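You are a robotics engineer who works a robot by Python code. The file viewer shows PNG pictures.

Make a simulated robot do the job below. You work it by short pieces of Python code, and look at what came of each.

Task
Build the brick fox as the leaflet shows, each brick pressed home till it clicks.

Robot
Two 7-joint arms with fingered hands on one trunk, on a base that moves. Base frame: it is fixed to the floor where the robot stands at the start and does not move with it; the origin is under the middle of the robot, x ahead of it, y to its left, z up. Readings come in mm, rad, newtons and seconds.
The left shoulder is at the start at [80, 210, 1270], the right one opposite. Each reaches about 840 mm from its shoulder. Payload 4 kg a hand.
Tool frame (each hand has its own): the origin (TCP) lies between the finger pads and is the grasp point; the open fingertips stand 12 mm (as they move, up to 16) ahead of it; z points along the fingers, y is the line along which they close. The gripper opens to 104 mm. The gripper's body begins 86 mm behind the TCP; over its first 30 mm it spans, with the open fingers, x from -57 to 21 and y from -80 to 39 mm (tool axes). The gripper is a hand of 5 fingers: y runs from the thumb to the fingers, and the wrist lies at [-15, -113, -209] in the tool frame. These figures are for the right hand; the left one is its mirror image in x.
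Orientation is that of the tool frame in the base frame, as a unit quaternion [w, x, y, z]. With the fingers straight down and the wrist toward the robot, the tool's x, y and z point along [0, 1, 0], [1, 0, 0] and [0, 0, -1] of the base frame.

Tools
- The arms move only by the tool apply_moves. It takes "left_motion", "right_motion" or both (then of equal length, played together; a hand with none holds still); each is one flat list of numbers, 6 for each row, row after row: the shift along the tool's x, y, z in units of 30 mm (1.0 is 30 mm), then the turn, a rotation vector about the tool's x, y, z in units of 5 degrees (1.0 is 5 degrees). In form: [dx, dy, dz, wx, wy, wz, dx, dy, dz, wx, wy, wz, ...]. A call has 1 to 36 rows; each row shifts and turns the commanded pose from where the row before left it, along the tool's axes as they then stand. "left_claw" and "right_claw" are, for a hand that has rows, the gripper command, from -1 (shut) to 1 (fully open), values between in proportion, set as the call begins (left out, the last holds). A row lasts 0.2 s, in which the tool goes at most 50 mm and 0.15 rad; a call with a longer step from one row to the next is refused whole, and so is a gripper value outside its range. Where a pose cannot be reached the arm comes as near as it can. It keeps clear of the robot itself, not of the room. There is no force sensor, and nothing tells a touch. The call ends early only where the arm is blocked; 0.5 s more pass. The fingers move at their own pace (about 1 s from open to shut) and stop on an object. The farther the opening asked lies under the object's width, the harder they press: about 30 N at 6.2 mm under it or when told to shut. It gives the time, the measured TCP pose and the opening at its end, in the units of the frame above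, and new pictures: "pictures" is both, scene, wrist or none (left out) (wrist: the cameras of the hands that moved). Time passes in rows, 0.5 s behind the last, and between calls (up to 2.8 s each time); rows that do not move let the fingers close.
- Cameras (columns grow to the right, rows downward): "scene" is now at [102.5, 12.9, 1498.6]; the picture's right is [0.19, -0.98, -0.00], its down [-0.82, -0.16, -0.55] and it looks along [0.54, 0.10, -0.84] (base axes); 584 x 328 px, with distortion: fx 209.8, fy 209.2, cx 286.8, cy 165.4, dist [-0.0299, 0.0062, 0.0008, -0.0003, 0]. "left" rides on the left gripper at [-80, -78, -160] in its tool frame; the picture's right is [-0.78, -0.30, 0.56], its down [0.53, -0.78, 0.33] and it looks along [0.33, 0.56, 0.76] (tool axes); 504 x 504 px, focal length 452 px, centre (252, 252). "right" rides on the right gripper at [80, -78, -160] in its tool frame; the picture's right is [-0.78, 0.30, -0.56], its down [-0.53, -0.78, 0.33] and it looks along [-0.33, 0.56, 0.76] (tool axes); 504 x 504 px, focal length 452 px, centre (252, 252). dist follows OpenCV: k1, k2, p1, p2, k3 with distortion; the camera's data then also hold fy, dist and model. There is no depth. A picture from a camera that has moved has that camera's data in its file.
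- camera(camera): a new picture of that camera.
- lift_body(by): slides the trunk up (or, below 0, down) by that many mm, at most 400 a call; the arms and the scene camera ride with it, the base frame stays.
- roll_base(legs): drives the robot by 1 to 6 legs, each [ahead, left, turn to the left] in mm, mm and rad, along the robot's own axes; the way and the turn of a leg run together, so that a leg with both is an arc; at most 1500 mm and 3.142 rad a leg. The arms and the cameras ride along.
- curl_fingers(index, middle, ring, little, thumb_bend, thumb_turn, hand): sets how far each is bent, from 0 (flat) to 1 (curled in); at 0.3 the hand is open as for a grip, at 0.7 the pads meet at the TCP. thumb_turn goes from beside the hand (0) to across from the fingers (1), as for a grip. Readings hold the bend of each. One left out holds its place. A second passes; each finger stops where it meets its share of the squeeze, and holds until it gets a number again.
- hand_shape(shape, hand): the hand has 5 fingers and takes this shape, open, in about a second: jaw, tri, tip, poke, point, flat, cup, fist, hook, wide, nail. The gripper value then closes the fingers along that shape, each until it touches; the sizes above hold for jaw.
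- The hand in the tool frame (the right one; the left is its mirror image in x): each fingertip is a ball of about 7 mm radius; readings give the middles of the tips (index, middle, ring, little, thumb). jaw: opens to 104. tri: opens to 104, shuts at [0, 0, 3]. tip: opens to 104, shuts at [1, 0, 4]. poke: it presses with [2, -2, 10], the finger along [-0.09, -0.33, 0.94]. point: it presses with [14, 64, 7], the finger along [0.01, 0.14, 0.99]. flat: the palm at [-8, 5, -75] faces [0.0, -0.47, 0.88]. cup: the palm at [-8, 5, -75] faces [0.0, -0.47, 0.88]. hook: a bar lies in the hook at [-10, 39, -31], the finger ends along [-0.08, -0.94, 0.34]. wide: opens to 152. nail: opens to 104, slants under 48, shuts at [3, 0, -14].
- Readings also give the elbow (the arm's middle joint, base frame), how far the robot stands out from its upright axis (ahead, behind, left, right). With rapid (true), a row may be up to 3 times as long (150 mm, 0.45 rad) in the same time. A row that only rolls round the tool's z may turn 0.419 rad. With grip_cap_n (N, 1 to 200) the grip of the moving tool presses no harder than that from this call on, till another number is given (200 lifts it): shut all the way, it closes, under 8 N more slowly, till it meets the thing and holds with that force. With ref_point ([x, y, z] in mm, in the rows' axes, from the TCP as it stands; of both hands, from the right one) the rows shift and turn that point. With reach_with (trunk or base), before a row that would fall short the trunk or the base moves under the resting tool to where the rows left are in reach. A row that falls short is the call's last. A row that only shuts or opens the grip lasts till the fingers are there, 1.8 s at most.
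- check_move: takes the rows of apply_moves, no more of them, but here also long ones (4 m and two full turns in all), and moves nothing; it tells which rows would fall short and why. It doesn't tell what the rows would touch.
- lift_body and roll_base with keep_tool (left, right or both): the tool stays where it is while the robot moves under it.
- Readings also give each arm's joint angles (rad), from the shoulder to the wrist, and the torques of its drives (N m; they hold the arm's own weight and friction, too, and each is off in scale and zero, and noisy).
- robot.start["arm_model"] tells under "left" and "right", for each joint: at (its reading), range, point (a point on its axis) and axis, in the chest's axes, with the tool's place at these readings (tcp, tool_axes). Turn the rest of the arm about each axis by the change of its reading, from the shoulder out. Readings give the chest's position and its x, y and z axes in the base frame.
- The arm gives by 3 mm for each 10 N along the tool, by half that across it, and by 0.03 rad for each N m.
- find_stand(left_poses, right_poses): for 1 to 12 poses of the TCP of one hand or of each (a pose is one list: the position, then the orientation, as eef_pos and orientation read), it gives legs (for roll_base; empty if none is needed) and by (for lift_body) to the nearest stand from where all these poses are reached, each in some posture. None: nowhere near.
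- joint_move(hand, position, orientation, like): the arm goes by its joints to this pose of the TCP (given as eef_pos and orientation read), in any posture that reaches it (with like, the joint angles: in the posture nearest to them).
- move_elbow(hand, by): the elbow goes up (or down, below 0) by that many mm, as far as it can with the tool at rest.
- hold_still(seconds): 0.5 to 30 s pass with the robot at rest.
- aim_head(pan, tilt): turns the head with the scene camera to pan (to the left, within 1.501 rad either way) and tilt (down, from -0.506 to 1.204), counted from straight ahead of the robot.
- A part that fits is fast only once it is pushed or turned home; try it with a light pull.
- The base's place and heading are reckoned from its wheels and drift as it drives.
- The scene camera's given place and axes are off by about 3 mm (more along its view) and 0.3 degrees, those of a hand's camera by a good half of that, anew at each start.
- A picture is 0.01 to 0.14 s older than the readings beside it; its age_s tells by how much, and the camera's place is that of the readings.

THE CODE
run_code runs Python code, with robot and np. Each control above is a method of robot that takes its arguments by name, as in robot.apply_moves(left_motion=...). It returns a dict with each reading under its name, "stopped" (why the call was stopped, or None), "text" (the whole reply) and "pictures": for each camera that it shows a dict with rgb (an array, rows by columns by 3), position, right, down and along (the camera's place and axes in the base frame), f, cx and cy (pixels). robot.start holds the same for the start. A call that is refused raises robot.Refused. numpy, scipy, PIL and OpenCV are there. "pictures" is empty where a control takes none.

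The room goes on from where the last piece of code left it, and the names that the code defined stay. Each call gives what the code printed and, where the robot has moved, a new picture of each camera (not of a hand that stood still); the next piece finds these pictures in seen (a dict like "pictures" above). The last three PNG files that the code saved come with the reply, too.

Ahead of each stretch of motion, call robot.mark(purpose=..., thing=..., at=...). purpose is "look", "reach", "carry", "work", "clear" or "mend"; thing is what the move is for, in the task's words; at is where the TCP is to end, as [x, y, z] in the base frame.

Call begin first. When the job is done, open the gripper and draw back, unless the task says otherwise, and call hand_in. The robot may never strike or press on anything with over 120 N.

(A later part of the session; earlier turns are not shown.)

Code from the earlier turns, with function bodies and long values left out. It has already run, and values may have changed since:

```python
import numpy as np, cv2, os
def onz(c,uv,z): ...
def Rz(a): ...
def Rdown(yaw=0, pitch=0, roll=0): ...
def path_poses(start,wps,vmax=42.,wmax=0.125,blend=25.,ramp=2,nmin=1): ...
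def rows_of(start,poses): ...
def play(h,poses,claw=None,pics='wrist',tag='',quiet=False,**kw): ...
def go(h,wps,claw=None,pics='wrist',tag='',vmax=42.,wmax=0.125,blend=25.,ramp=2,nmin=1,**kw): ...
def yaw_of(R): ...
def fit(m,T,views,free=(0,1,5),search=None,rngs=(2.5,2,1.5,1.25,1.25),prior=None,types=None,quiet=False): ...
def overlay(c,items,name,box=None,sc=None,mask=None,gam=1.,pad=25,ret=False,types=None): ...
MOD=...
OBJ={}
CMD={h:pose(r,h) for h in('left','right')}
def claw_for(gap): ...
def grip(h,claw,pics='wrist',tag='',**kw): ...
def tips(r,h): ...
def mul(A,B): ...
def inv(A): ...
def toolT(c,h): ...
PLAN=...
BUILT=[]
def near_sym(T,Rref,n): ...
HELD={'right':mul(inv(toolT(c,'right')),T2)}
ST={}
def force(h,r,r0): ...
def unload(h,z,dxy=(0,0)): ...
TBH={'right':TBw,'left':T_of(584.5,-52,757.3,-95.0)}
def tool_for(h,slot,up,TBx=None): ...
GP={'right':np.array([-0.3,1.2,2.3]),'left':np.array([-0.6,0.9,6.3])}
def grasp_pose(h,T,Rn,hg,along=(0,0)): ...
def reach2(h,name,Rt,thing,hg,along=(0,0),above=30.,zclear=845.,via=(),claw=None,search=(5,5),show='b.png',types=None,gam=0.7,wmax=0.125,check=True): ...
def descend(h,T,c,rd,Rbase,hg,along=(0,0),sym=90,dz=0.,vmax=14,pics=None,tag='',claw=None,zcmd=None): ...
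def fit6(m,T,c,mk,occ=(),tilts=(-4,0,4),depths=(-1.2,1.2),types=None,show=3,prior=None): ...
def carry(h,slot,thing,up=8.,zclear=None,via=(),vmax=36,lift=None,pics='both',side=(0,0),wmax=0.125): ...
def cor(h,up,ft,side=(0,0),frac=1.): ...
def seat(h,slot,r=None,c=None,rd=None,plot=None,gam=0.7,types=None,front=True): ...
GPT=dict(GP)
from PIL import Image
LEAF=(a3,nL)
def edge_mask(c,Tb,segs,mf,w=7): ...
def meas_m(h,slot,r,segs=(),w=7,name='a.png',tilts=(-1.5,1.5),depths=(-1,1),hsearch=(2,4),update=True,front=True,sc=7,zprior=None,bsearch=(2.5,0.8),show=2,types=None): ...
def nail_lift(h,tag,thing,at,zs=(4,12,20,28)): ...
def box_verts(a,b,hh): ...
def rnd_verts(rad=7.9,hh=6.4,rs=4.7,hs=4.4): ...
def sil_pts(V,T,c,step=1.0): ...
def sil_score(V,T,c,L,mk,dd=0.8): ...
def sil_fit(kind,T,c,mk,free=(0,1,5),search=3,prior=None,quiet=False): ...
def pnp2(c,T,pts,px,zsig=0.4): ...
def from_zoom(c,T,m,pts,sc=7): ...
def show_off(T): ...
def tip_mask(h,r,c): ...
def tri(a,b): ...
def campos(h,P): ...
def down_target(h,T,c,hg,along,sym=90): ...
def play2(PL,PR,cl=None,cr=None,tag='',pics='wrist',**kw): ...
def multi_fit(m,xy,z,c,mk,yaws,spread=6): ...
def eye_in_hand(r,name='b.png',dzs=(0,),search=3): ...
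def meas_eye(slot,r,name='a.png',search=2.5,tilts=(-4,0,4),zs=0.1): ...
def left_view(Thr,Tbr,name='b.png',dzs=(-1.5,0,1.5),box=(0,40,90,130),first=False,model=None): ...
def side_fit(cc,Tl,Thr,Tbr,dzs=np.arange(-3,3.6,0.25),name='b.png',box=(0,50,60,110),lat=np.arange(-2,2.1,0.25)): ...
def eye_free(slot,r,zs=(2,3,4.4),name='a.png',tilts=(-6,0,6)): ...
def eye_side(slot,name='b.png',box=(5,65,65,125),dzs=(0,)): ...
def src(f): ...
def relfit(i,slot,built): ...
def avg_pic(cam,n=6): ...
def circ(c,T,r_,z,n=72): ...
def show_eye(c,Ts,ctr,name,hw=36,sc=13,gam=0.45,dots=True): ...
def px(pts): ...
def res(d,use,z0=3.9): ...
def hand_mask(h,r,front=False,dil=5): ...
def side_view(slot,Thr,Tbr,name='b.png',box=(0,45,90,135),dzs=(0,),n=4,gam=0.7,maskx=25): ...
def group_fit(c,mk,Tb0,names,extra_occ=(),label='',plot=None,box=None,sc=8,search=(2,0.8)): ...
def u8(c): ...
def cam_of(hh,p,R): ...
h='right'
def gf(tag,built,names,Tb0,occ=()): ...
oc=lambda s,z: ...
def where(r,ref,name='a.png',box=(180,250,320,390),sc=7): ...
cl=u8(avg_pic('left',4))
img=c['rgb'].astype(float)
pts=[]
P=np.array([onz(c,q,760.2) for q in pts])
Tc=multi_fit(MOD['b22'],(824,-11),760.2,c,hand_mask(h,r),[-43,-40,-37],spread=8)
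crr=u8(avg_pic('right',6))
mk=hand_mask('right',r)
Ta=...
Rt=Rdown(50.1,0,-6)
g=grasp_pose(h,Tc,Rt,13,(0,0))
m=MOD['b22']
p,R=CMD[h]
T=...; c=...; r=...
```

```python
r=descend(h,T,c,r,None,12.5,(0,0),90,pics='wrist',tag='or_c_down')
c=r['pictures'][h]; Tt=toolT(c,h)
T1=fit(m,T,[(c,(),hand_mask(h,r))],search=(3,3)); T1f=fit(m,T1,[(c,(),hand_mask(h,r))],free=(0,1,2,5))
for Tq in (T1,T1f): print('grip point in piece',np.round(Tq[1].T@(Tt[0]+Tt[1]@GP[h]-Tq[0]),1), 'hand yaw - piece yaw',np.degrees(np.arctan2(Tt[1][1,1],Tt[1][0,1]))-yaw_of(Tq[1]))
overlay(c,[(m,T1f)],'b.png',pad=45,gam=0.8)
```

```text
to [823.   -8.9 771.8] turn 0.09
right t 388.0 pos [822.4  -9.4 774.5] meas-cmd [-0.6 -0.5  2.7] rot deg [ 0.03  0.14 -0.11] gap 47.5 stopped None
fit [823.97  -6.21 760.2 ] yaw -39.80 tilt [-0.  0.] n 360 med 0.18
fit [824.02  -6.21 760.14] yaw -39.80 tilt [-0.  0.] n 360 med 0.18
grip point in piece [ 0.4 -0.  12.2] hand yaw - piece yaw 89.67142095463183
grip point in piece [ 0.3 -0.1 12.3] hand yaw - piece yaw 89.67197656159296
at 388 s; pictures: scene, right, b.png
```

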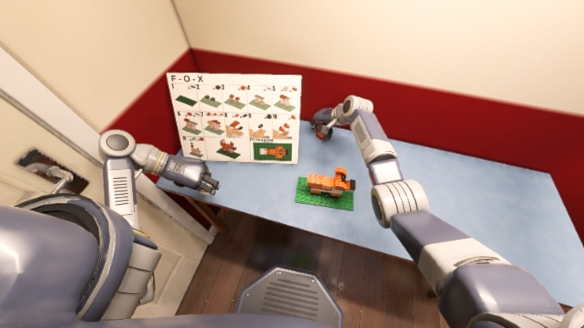

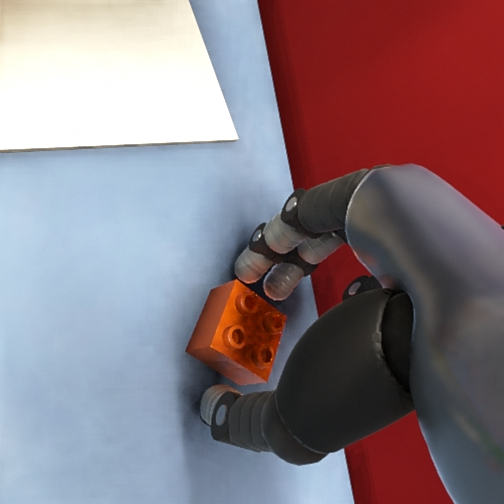

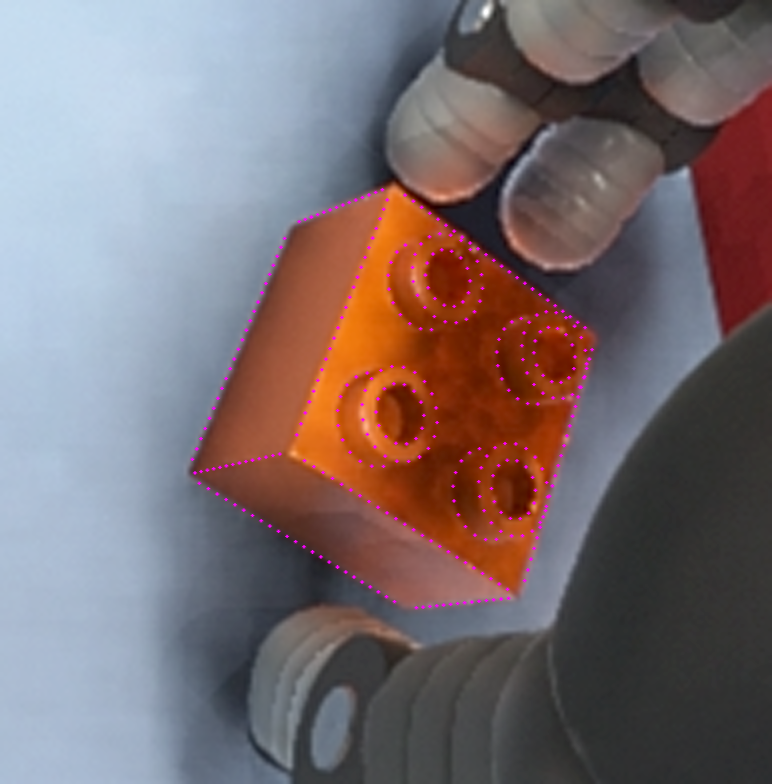

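```python
r=grip(h,claw_for(25),tag='or_c_grip',grip_cap_n=200); tips(r,h)
c=r['pictures'][h]; Tt=toolT(c,h); mf=hand_mask(h,r,True)
TBH['right']=(np.array([571.2,-47.3,760.6]),Rz(-88.3)); ST['TBright']=TBH['right']
T2=fit(m,(np.r_[T1f[0][:2],Tt[0][2]-14.6],T1f[1]),[(c,(),mf)],search=(3,4))
T3=fit6(m,T2,c,mf,tilts=(-2,2),depths=(0,),prior=(4,4,0.5,6,6,8))
Rg=mul(TBH[h],PLAN['tail'][1])[1]; T3=near_sym(T3,Rz(48)@Rg,4); HELD[h]=mul(inv(Tt),T3)
print('in hand',np.round(HELD[h][0],2),'grip point in piece',np.round(T3[1].T@(Tt[0]+Tt[1]@GP[h]-T3[0]),1),yaw_of(T3[1]))
tg=tool_for(h,'tail',9); print(tg[0],np.degrees(np.arctan2(tg[1][1,1],tg[1][0,1])),np.round(tg[1],3))
overlay(c,[(m,T3)],'b.png',pad=45,gam=0.8,mask=mf)
```

```text
right t 389.3 pos [822.3  -9.5 774.6] meas-cmd [-0.7 -0.6  2.8] rot deg [ 0.03  0.14 -0.11] gap 25.6 stopped None
tips [[8.9, 19.4, 4.7], [-9.1, 20.6, 3.4], [-25.6, -7.0, -60.6], [-36.3, -6.7, -65.4], [0.7, -20.3, 1.8]] bend [0.6, 0.6, 0.99, 1.0, 0.59, 1.0]
fit [825.16  -5.1  760.18] yaw -38.66 tilt [-0.  0.] n 319 med 0.28
  s 3.55 [825.39  -5.39 760.29] yaw -39.66 tilt [-1.33 -1.68]
  s 3.55 [825.41  -5.39 760.28] yaw -39.66 tilt [-1.37 -1.72]
  s 3.55 [825.39  -5.4  760.3 ] yaw -39.68 tilt [-1.37 -1.68]
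in hand [ 0.73  2.79 14.49] grip point in piece [ 0.2 -1.6 12.2] -39.65969032724799
[5.66988488e+02 8.25804811e-01 8.73704183e+02] 1.23565837088449 [[-0.022  1.     0.001]
 [ 0.998  0.022 -0.065]
 [-0.065 -0.    -0.998]]
at 389 s; pictures: scene, right, b.png
```

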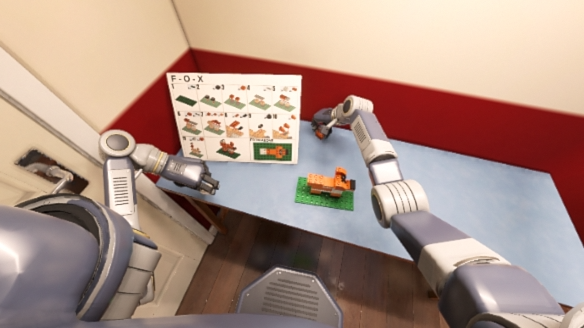

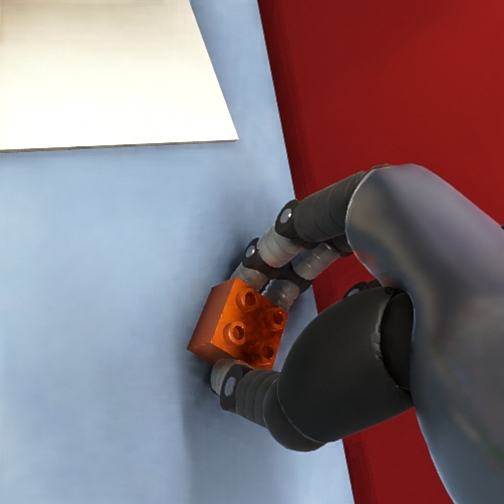

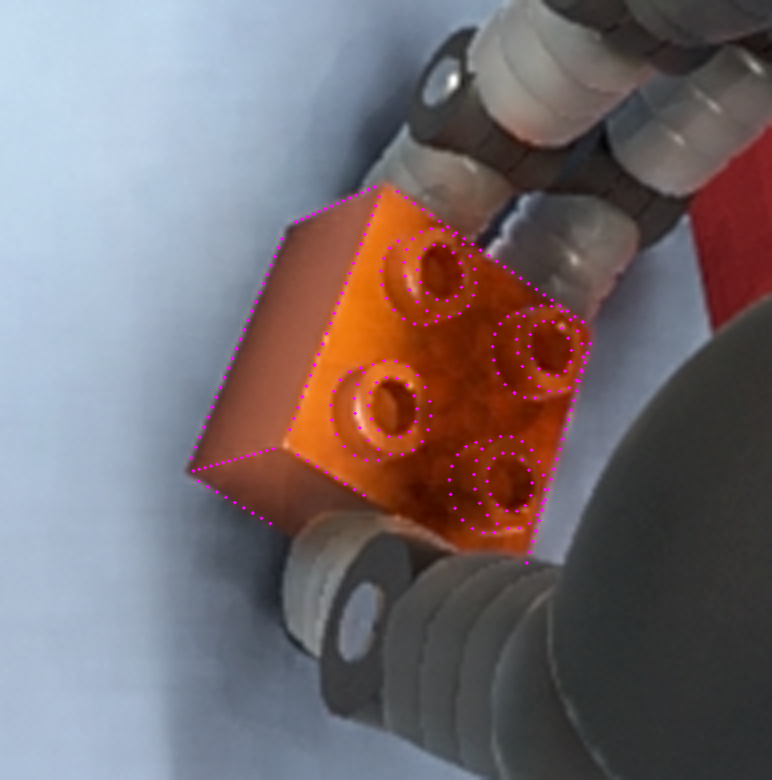

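```python
r=carry(h,'tail','orange 2x2 brick (tail)',up=8,zclear=895,lift=805,via=[((740,-8,870),Rdown(34,0,-5))])
meas_m(h,'tail',r,bsearch=(4,1.2),hsearch=(2,4),zprior=0.6)
cl=u8(avg_pic('left',4)); Image.fromarray(cv2.resize(cl['rgb'][60:200,70:210],None,fx=7,fy=7,interpolation=cv2.INTER_CUBIC)).save('c.png')
```

```text
right t 392.2 pos [ 5.668e+02 -8.000e-01  8.745e+02] meas-cmd [-1.4 -0.8  1.8] rot deg [-0.01  0.03  0.14] gap 27.7 stopped None
tips [[8.7, 20.0, 3.5], [-9.4, 20.4, 4.7], [-25.5, -3.9, -64.7], [-37.1, -5.2, -70.1], [0.5, -21.3, 3.2]] bend [0.6, 0.6, 1.0, 1.0, 0.59, 1.0]
base [571.56 -48.26 759.78] -88.39 s 4.93 | in hand [ 1.3   1.83 14.43] | off (fox axes: to head, away, up) [-1.33 -0.16  9.85] yaw 0.56 tilt [2.14 0.6 ] s 4.69
at 392 s; pictures: scene, right, a.png, c.png
```

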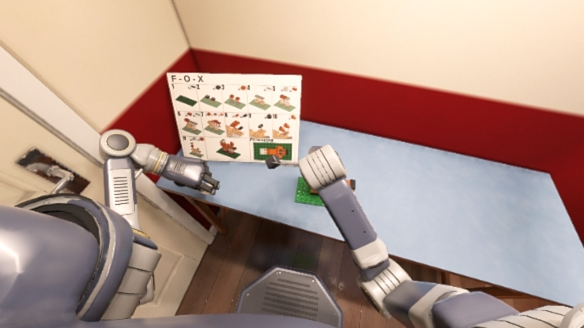

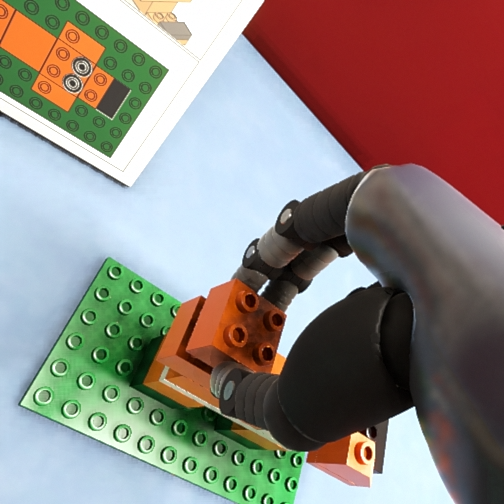

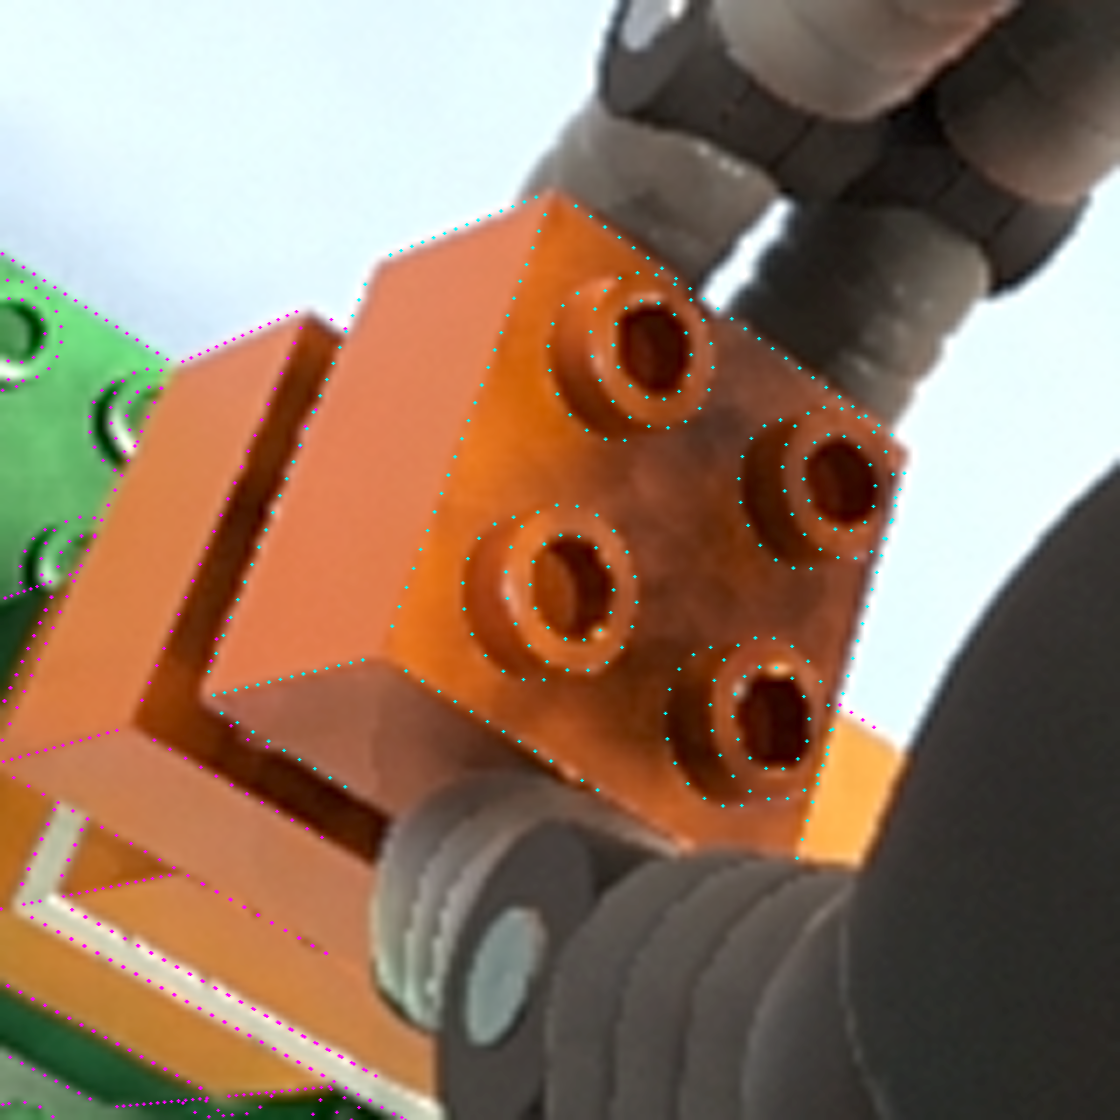

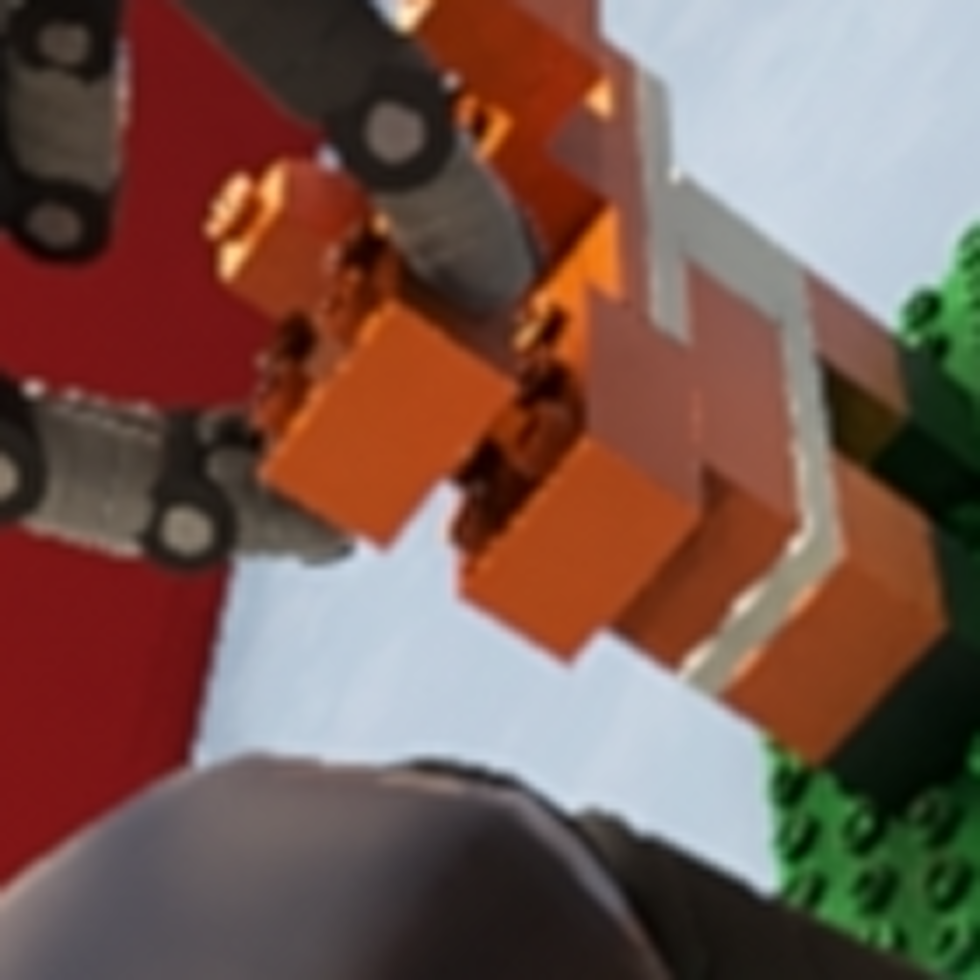

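```python
tg=cor(h,5.8,0.9)
r=go(h,[tg],tag='tail_near',vmax=4,nmin=2,ramp=0); tips(r,h); ST['r0']=r
meas_m(h,'tail',r,hsearch=(1.5,3),zprior=0.5)
```

```text
right t 393.1 pos [5.676e+02 3.000e-01 8.718e+02] meas-cmd [-0.6  1.1  3.2] rot deg [ 0.14 -0.12  0.24] gap 27.7 stopped None
tips [[8.7, 20.0, 3.5], [-9.4, 20.4, 4.7], [-25.5, -3.9, -64.7], [-37.1, -5.2, -70.1], [0.5, -21.3, 3.2]] bend [0.6, 0.6, 1.0, 1.0, 0.59, 1.0]
base [571.75 -47.51 760.58] -88.45 s 4.67 | in hand [ 1.28  1.82 14.42] | off (fox axes: to head, away, up) [0.44 0.47 6.4 ] yaw 0.11 tilt [ 0.21 -0.23] s 4.30
at 393 s; pictures: scene, right, a.png
```

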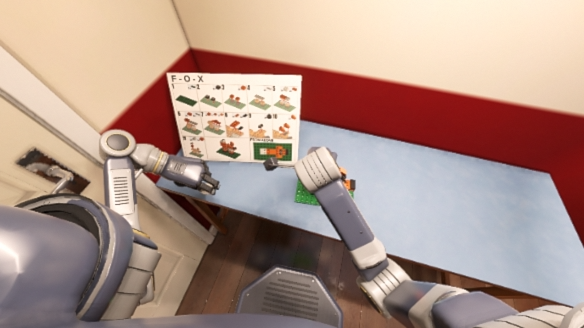

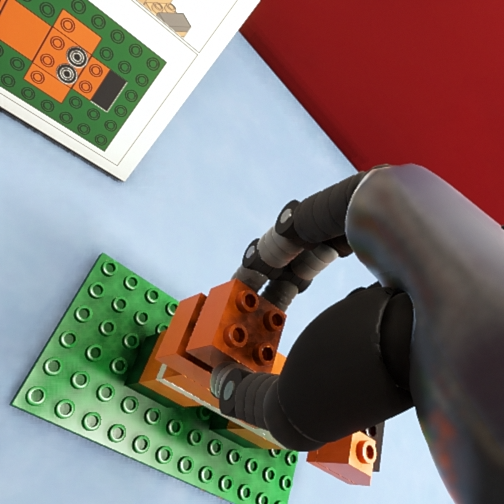

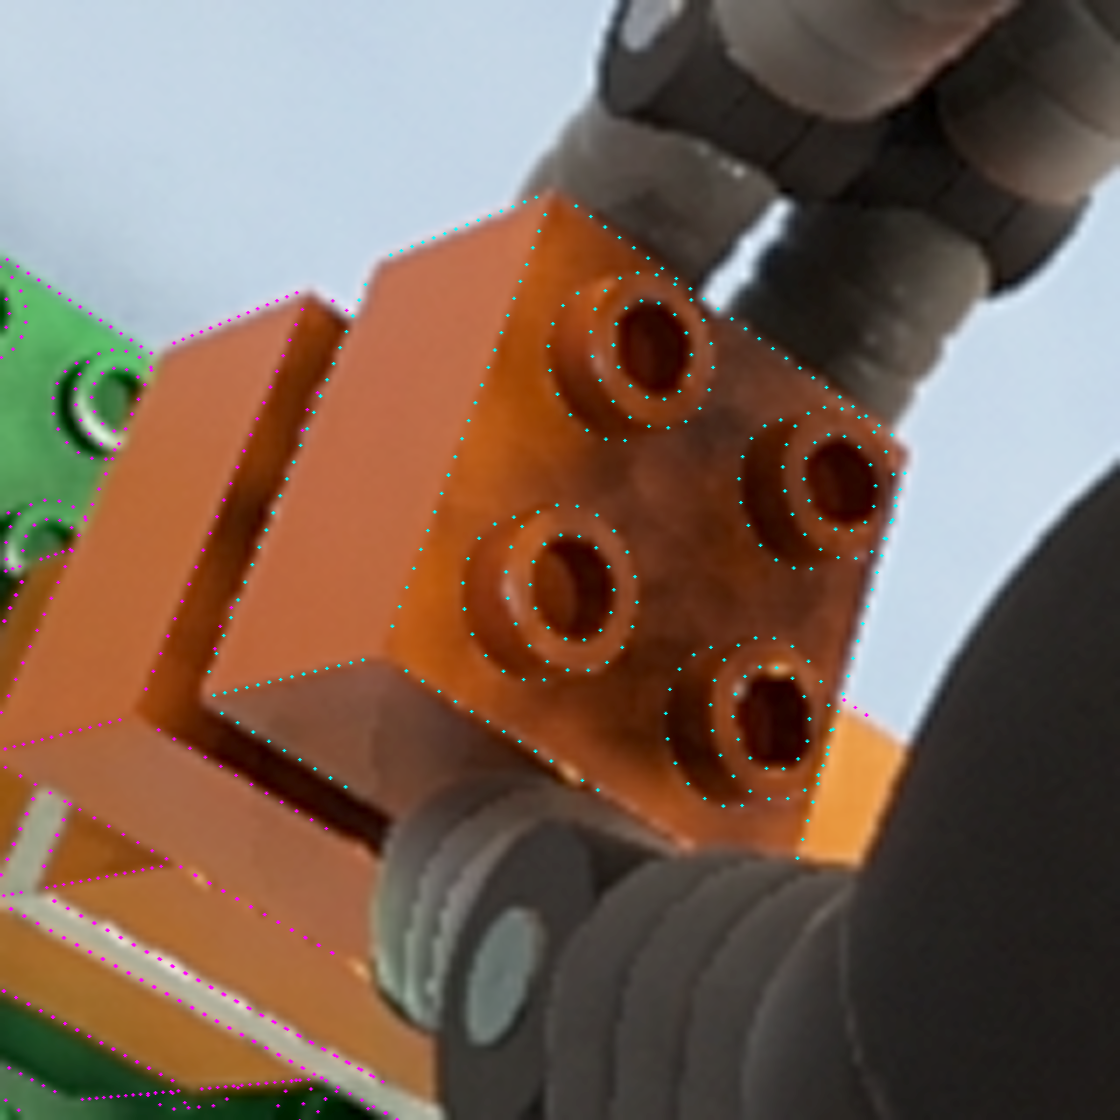

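```python
tg=cor(h,1.3,0.0,side=(0.15,0.15)); p,R=CMD[h]
poses=[(np.r_[tg[0][:2],p[2]-1.2],tg[1]),(np.r_[tg[0][:2],p[2]-3.2],tg[1]),tg]
r=play(h,poses,tag='tail_touch'); tips(r,h); print(force(h,r,ST['r0']))
meas_m(h,'tail',r,hsearch=(1.5,3),zprior=0.5)
cl=u8(avg_pic('left',4)); Image.fromarray(cv2.resize(cl['rgb'][60:200,70:210],None,fx=7,fy=7,interpolation=cv2.INTER_CUBIC)).save('c.png')
```

```text
right t 394.2 pos [ 5.669e+02 -4.000e-01  8.664e+02] meas-cmd [-0.9  0.1  2.9] rot deg [ 0.14 -0.15 -0.14] gap 28.0 stopped None
tips [[8.7, 20.0, 3.5], [-9.4, 20.4, 4.7], [-25.5, -3.9, -64.7], [-37.1, -5.2, -70.1], [0.0, -21.1, 2.0]] bend [0.6, 0.6, 1.0, 1.0, 0.59, 1.0]
[ 0.1 -0.4 -3.3]
base [572.2  -48.17 759.86] -88.40 s 4.71 | in hand [ 1.11  1.94 14.28] | off (fox axes: to head, away, up) [0.54 0.52 2.31] yaw -0.12 tilt [ 0.61 -0.08] s 4.30
at 394 s; pictures: scene, right, a.png, c.png
```

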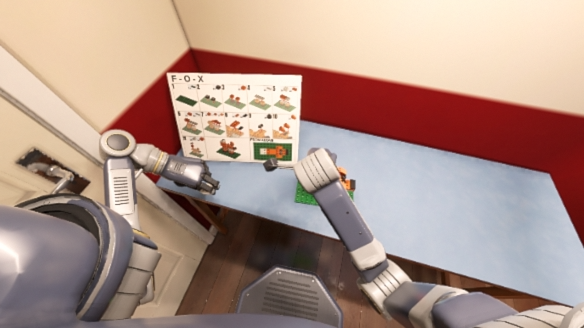

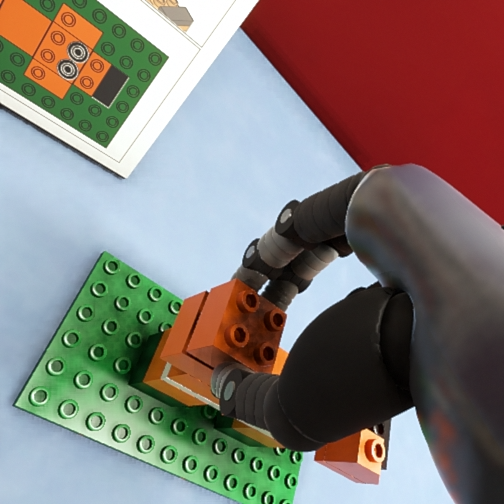

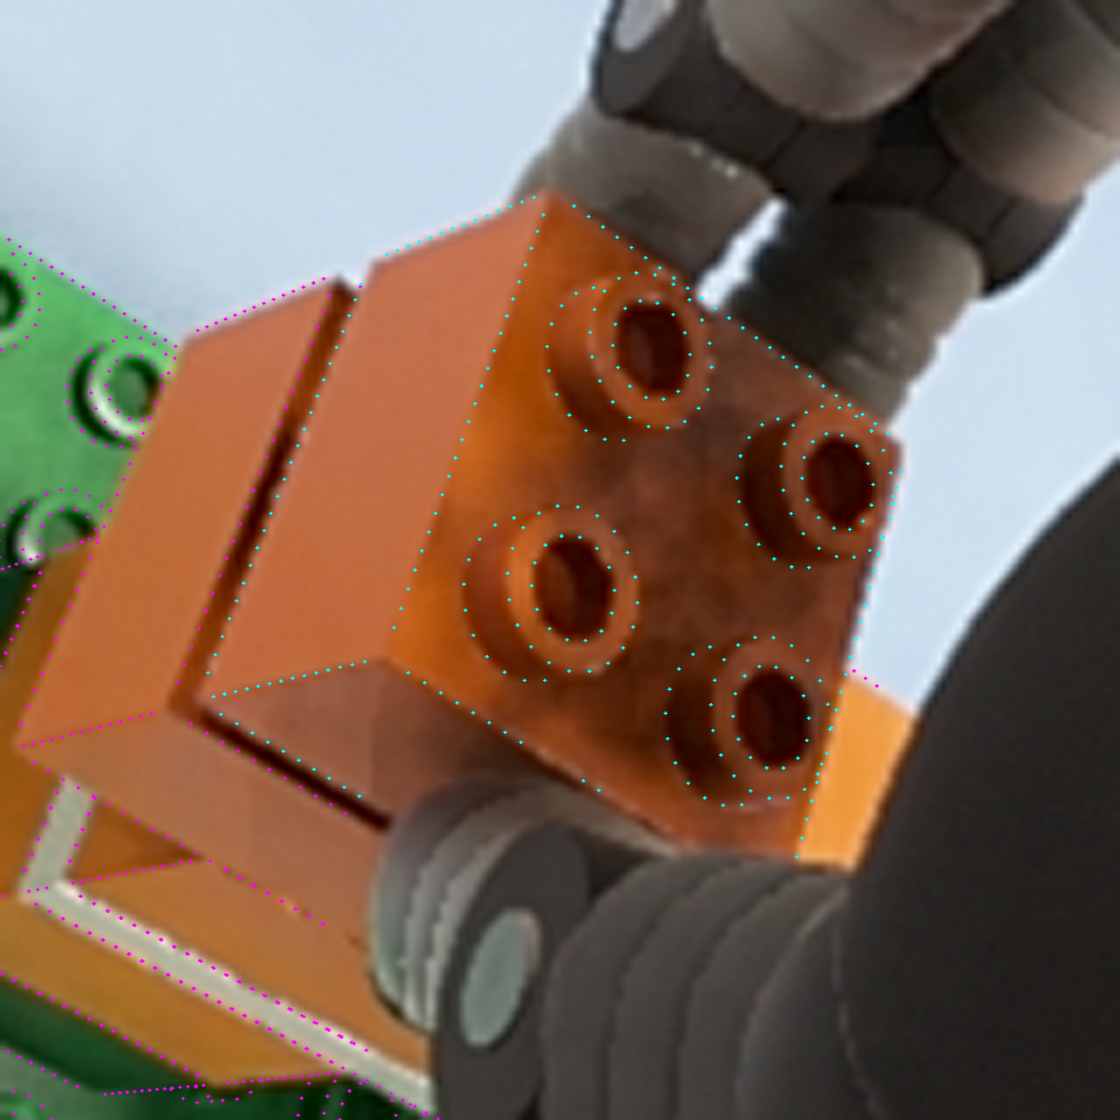

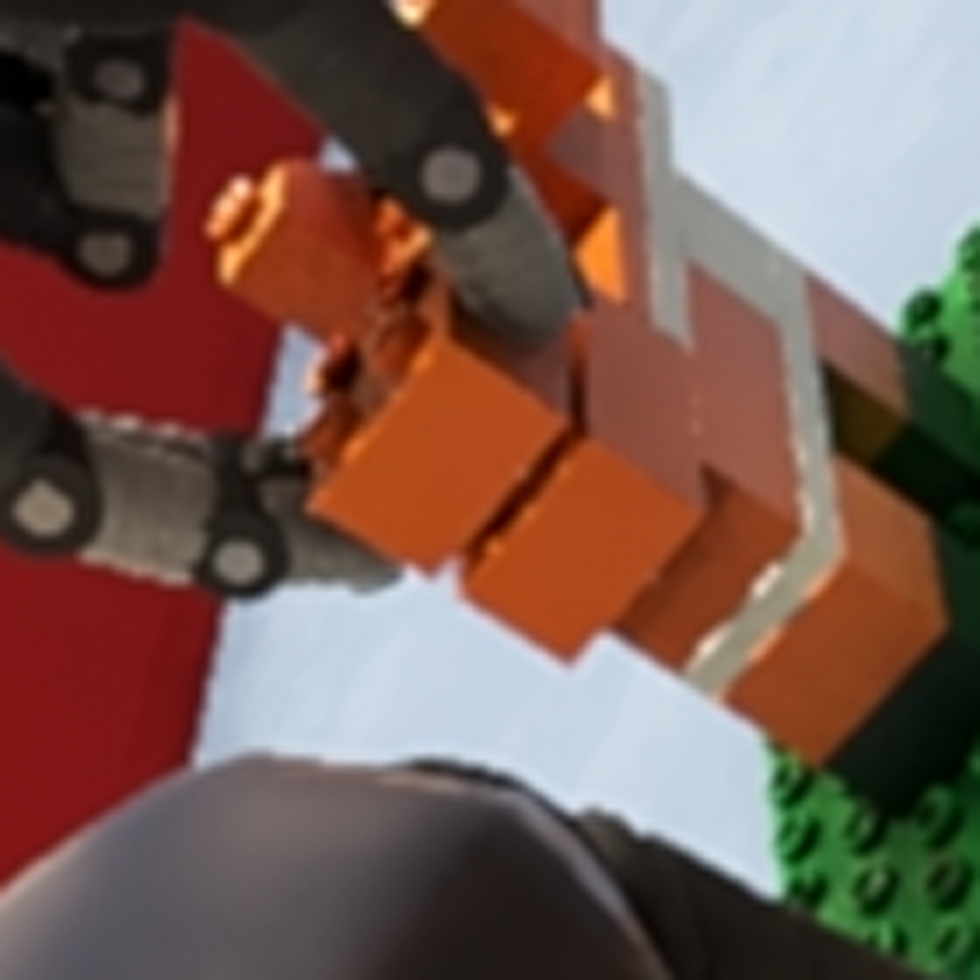

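```python
robot.mark(purpose='work',thing='orange 2x2 brick (tail)',at=(CMD[h][0]+[0,0,-1]).tolist())
p,R=CMD[h]; sv=ST['Tb'][1]@[0.8,0,0]; sv[2]=0
r=play(h,[(p+[0,0,-z]+sv*z/16,R) for z in (0.5,1.5,5,8.5,12,15.5,15.5)],claw=claw_for(19),tag='tail_press'); tips(r,h); print(force(h,r,ST['r0']))
meas_m(h,'tail',r,hsearch=(1.5,3),depths=(-1,1,2.5))
cl=u8(avg_pic('left',4)); Image.fromarray(cv2.resize(cl['rgb'][60:200,70:210],None,fx=7,fy=7,interpolation=cv2.INTER_CUBIC)).save('c.png')
```

```text
right t 396.1 pos [568.3  -1.1 863. ] meas-cmd [ 0.5  0.1 15. ] rot deg [ 0.31 -0.64 -0.28] gap 25.0 stopped None
tips [[8.7, 18.5, 3.9], [-7.4, 20.7, 2.4], [-25.5, -3.9, -64.7], [-37.1, -5.2, -70.1], [-0.6, -21.3, 2.0]] bend [0.61, 0.61, 1.0, 1.0, 0.58, 1.0]
[  1.9   1.9 -21.1]
base [571.65 -48.03 760.97] -88.52 s 4.69 | in hand [ 0.28  1.86 13.22] | off (fox axes: to head, away, up) [ 0.87  1.16 -1.56] yaw 0.05 tilt [-0.38 -0.31] s 3.65
at 396 s; pictures: scene, right, a.png, c.png
```

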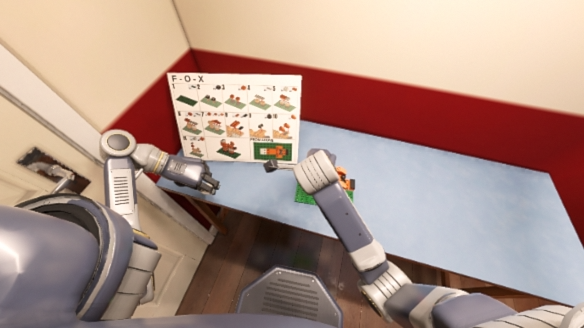

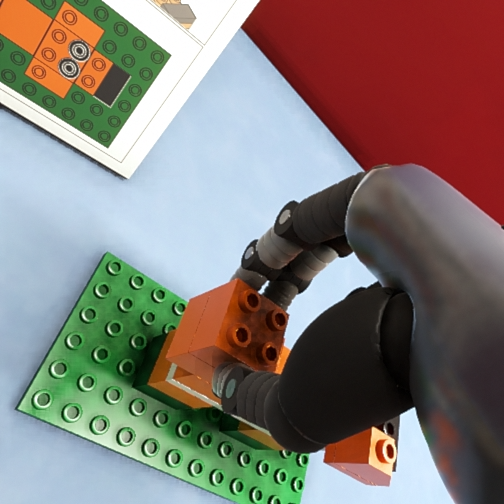

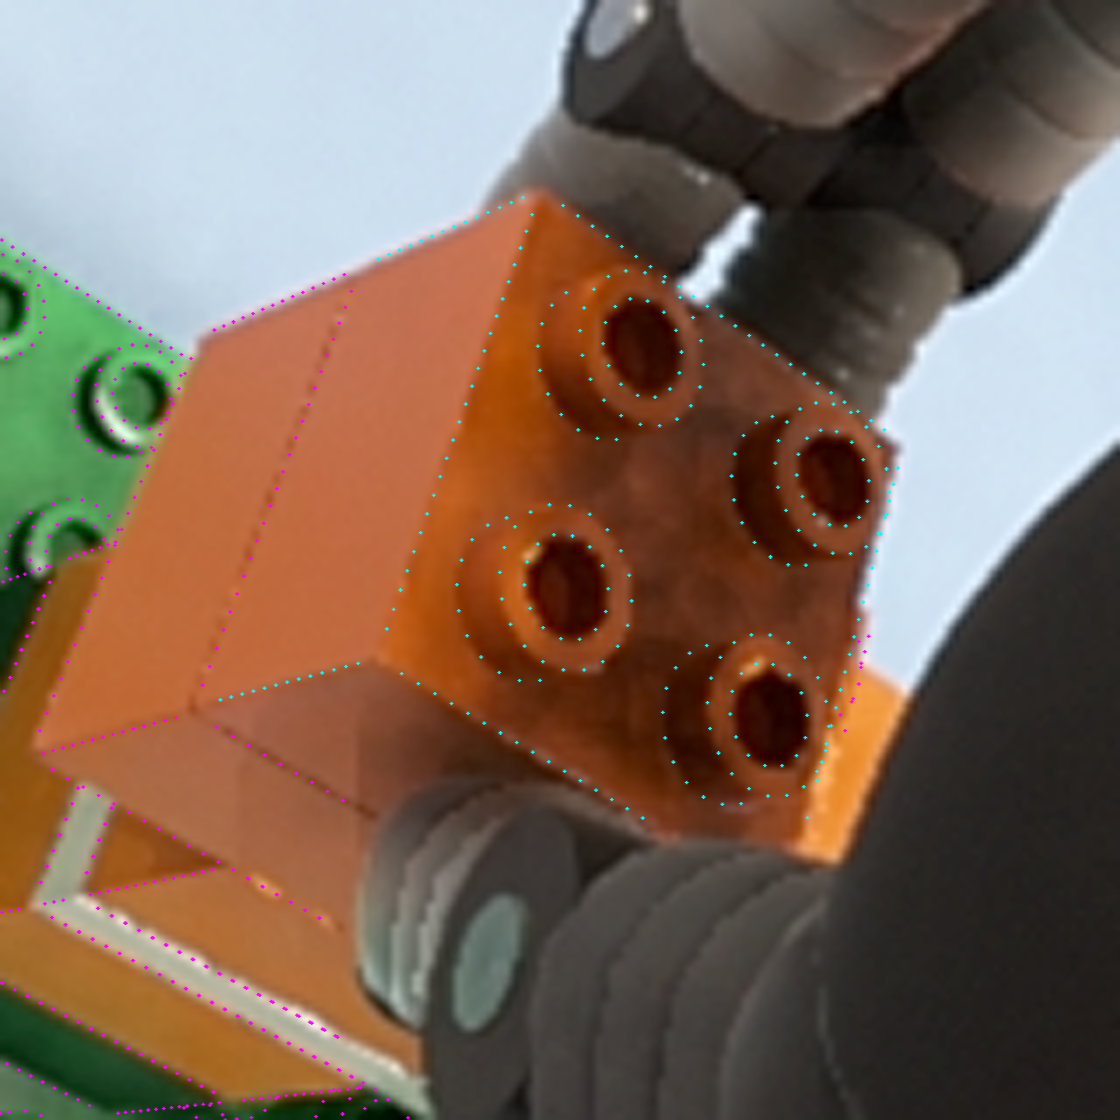

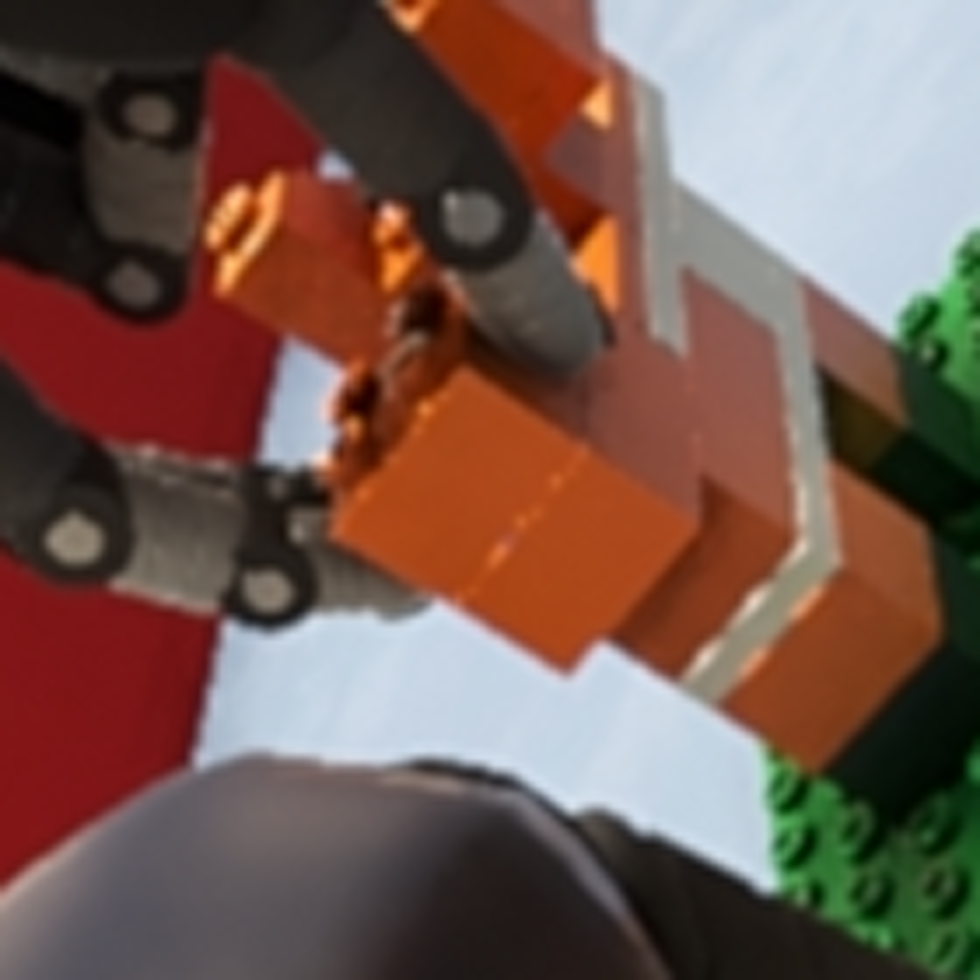

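```python
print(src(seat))
dz=seat(h,'tail',r,plot='a.png'); print(dz)
crr=u8(avg_pic('right',8)); Image.fromarray(cv2.resize(crr['rgb'][290:410,140:260],None,fx=8,fy=8,interpolation=cv2.INTER_CUBIC)).save('b.png')
```

```text
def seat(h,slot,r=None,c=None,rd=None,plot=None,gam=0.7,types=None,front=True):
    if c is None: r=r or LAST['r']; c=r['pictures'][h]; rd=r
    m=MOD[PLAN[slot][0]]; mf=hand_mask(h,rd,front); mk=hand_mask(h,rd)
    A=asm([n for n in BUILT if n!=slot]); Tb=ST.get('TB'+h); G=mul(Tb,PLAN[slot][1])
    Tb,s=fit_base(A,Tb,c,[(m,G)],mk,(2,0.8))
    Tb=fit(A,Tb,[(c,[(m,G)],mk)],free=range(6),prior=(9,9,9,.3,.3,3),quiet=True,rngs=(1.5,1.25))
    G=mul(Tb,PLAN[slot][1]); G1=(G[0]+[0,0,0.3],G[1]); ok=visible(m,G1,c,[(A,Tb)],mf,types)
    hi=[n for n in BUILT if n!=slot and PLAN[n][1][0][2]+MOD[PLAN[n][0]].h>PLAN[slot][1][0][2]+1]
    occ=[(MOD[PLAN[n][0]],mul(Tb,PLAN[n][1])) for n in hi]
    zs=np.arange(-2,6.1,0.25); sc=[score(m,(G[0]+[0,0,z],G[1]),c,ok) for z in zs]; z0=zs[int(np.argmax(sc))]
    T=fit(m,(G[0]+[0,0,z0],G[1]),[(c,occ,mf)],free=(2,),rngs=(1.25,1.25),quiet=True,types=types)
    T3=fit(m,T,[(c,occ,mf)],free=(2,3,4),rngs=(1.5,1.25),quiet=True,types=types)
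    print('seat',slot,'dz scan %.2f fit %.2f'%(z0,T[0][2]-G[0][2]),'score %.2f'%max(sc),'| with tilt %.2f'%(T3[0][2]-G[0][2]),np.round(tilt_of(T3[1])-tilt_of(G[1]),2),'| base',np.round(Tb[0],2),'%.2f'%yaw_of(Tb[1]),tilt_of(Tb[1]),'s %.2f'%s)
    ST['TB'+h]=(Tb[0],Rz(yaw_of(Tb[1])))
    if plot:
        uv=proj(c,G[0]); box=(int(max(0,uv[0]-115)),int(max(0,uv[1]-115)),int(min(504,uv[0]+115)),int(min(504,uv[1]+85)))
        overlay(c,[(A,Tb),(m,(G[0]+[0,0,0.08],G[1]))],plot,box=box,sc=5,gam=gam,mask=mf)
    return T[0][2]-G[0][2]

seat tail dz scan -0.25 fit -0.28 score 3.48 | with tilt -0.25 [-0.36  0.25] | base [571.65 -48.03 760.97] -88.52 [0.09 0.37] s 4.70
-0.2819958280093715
at 396 s; pictures: a.png, b.png
```

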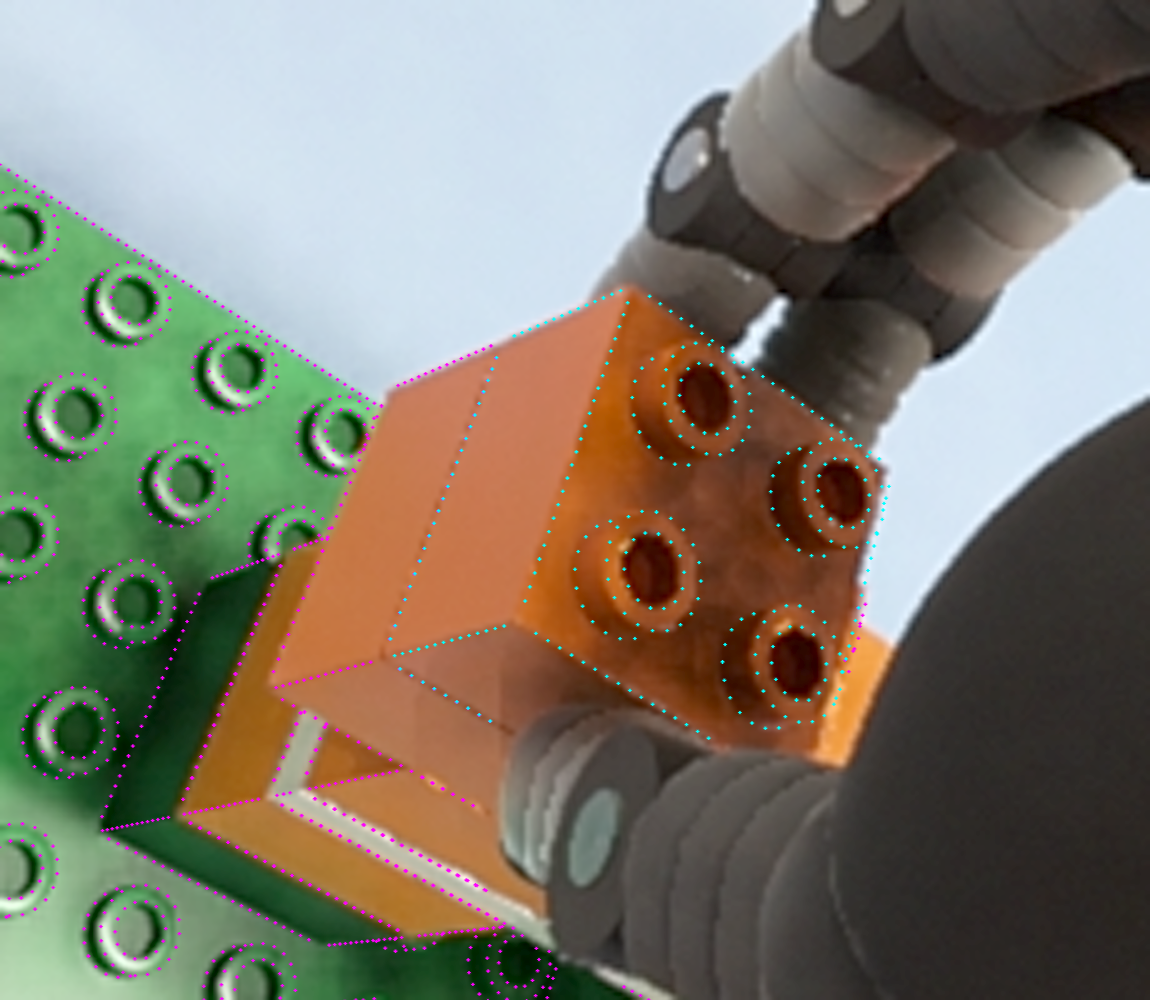

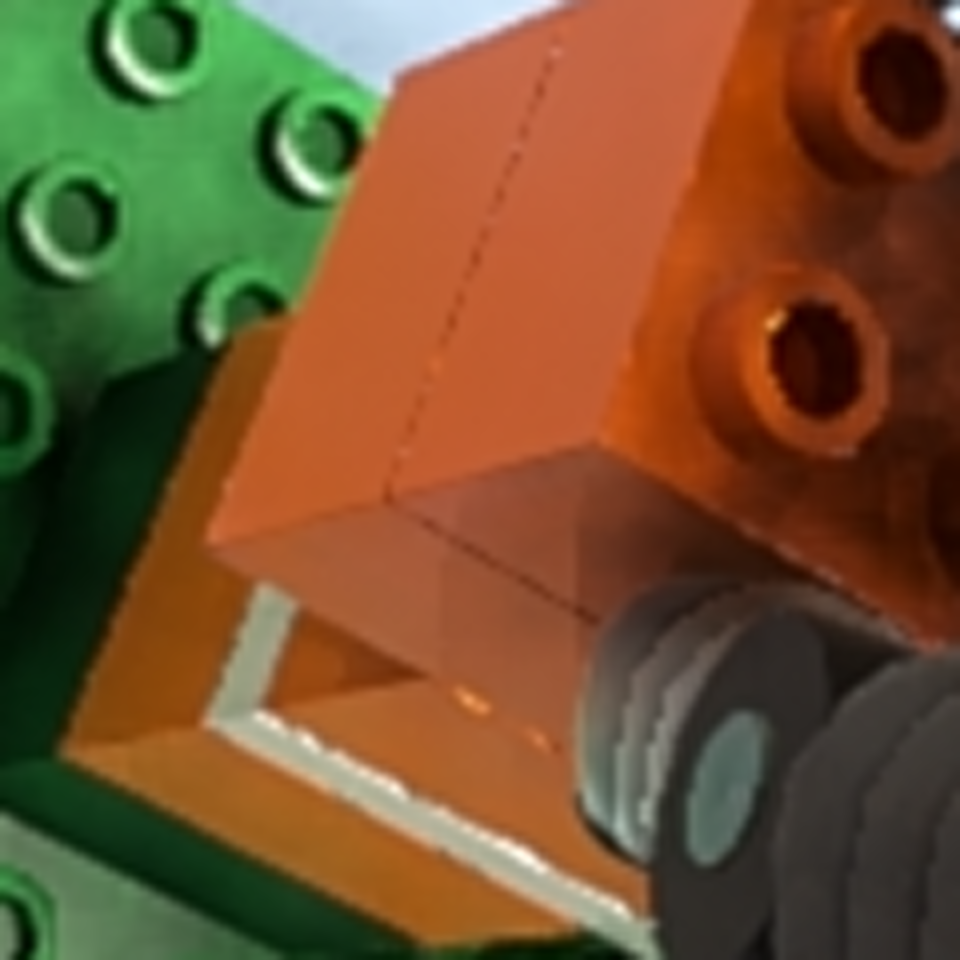

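```python
Tb=ST['TBright']; fp=np.array([[x,y,z] for x,y,z in ((-64,-16,130),(-64,16,130),(80,-16,70),(80,16,90),(16,32,126),(16,-32,126),(48,-16,6),(-48,-16,6))])@Tb[1].T+Tb[0]
mk_=hand_mask('right',r); best=[]
for x in (440,480,520):
  for y in (-230,-260,-300):
    for z in (840,870,900):
      for yw in (20,35,50,65):
        for pt in (0,10,20,30):
          R_=Rdown(yw,pt,0); cq=cam_of('right',(x,y,z),R_); Y=(fp-cq['position'])@np.array([cq['right'],cq['down'],cq['along']]).T; uv=Y[:,:2]/Y[:,2:]*451.7+252
          if uv.min()>8 and uv.max()<495 and not mk_[uv[:,1].astype(int),uv[:,0].astype(int)].any():
              v=cq['position']-fp.mean(0); best.append((round(np.linalg.norm(v)),x,y,z,yw,pt,round(np.degrees(np.arcsin(v[2]/np.linalg.norm(v)))),round(np.degrees(np.arctan2(v[1],v[0])))))
print(len(best)); print(sorted(best,key=lambda b:(b[5],b[0]))[:25]); print(sorted(best,key=lambda b:b[0])[:15])
```

```text
45
[(439, 440, -300, 900, 65, 10, 27, -129), (342, 520, -230, 900, 50, 20, 31, -131), (353, 480, -230, 870, 50, 20, 25, -136), (366, 480, -230, 900, 50, 20, 29, -136), (367, 520, -260, 870, 65, 20, 24, -121), (377, 440, -230, 900, 35, 20, 28, -147), (377, 480, -260, 840, 65, 20, 18, -127), (380, 520, -260, 900, 65, 20, 28, -121), (385, 480, -260, 900, 50, 20, 27, -133), (398, 440, -260, 870, 50, 20, 22, -137), (410, 440, -260, 900, 50, 20, 26, -137), (411, 520, -300, 900, 65, 20, 26, -118), (418, 480, -300, 870, 65, 20, 21, -123), (429, 480, -300, 900, 65, 20, 24, -123), (431, 440, -300, 840, 65, 20, 16, -128), (436, 440, -300, 900, 50, 20, 24, -133), (335, 520, -230, 870, 50, 30, 21, -131), (348, 520, -230, 900, 50, 30, 26, -131), (352, 480, -230, 840, 50, 30, 15, -136), (357, 520, -260, 870, 50, 30, 20, -128), (361, 480, -230, 870, 50, 30, 20, -136), (363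, 520, -230, 900, 65, 30, 25, -124), (367, 520, -260, 840, 65, 30, 15, -121), (369, 520, -260, 900, 50, 30, 24, -128), (373, 480, -230, 900, 50, 30, 24, -136)]
[(335, 520, -230, 870, 50, 30, 21, -131), (342, 520, -230, 900, 50, 20, 31, -131), (348, 520, -230, 900, 50, 30, 26, -131), (352, 480, -230, 840, 50, 30, 15, -136), (353, 480, -230, 870, 50, 20, 25, -136), (357, 520, -260, 870, 50, 30, 20, -128), (361, 480, -230, 870, 50, 30, 20, -136), (363, 520, -230, 900, 65, 30, 25, -124), (366, 480, -230, 900, 50, 20, 29, -136), (367, 520, -260, 840, 65, 30, 15, -121), (367, 520, -260, 870, 65, 20, 24, -121), (369, 520, -260, 900, 50, 30, 24, -128), (373, 480, -230, 900, 50, 30, 24, -136), (374, 440, -230, 870, 35, 30, 19, -147), (376, 520, -260, 870, 65, 30, 19, -121)]
at 396 s; pictures: none, as the robot has not moved
```

```python
p,R=CMD['right']
robot.mark(purpose='clear',thing='orange 2x2 brick (tail)',at=[p[0],p[1],925.])
unload('right',862.0); p,R=CMD['right']
r=play('right',[(p,R),(p,R),(p+[0,0,6],R),(p+[0,0,22],R),(p+[0,0,44],R)],claw=claw_for(46),tag='tail_open'); BUILT.append('tail')
seat('right','tail',r,plot='b.png')
h='left'
rl=dict(r); cl=robot.camera(camera='left')['pictures']['left']; Tt=toolT(cl,h); m=MOD['s22']; mf=hand_mask(h,rl,True)
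T3=fit6(m,mul(Tt,HELD[h]),cl,mf,tilts=(-2,2),depths=(0,),prior=(4,4,0.6,6,6,8)); print('held before',np.round(HELD[h][0],2)); HELD[h]=mul(inv(Tt),T3); print('held now',np.round(HELD[h][0],2))
TBH['left']=(np.array([566.,-47.,758.3]),Rz(-88.6)); ST['TBleft']=TBH['left']
tg=tool_for(h,'tip',11); print(tg[0],np.round(tg[1],3))
```

```text
right t 399.3 pos [566.7  -4.5 907.3] meas-cmd [-1.1 -3.3  1.3] rot deg [ 0.06 -0.06  0.02] gap 46.6 stopped None
seat tail dz scan -0.25 fit -0.21 score 4.08 | with tilt -0.48 [0.16 0.48] | base [571.4  -47.92 761.85] -87.89 [0.15 0.29] s 4.56
  s 4.26 [475.03 303.53 835.48] yaw 1.54 tilt [-10.51  -8.21]
  s 4.26 [474.95 303.64 835.61] yaw 1.54 tilt [-10.47  -8.24]
  s 4.25 [474.93 303.64 835.62] yaw 1.54 tilt [-10.53  -8.21]
held before [ 3.08  0.21 15.45]
held now [ 2.58 -0.89 15.44]
[565.50797053  -1.51489445 893.56607733] [[-0.027  0.999  0.018]
 [ 1.     0.027 -0.004]
 [-0.004  0.018 -1.   ]]
at 399 s; pictures: scene, right, b.png
```

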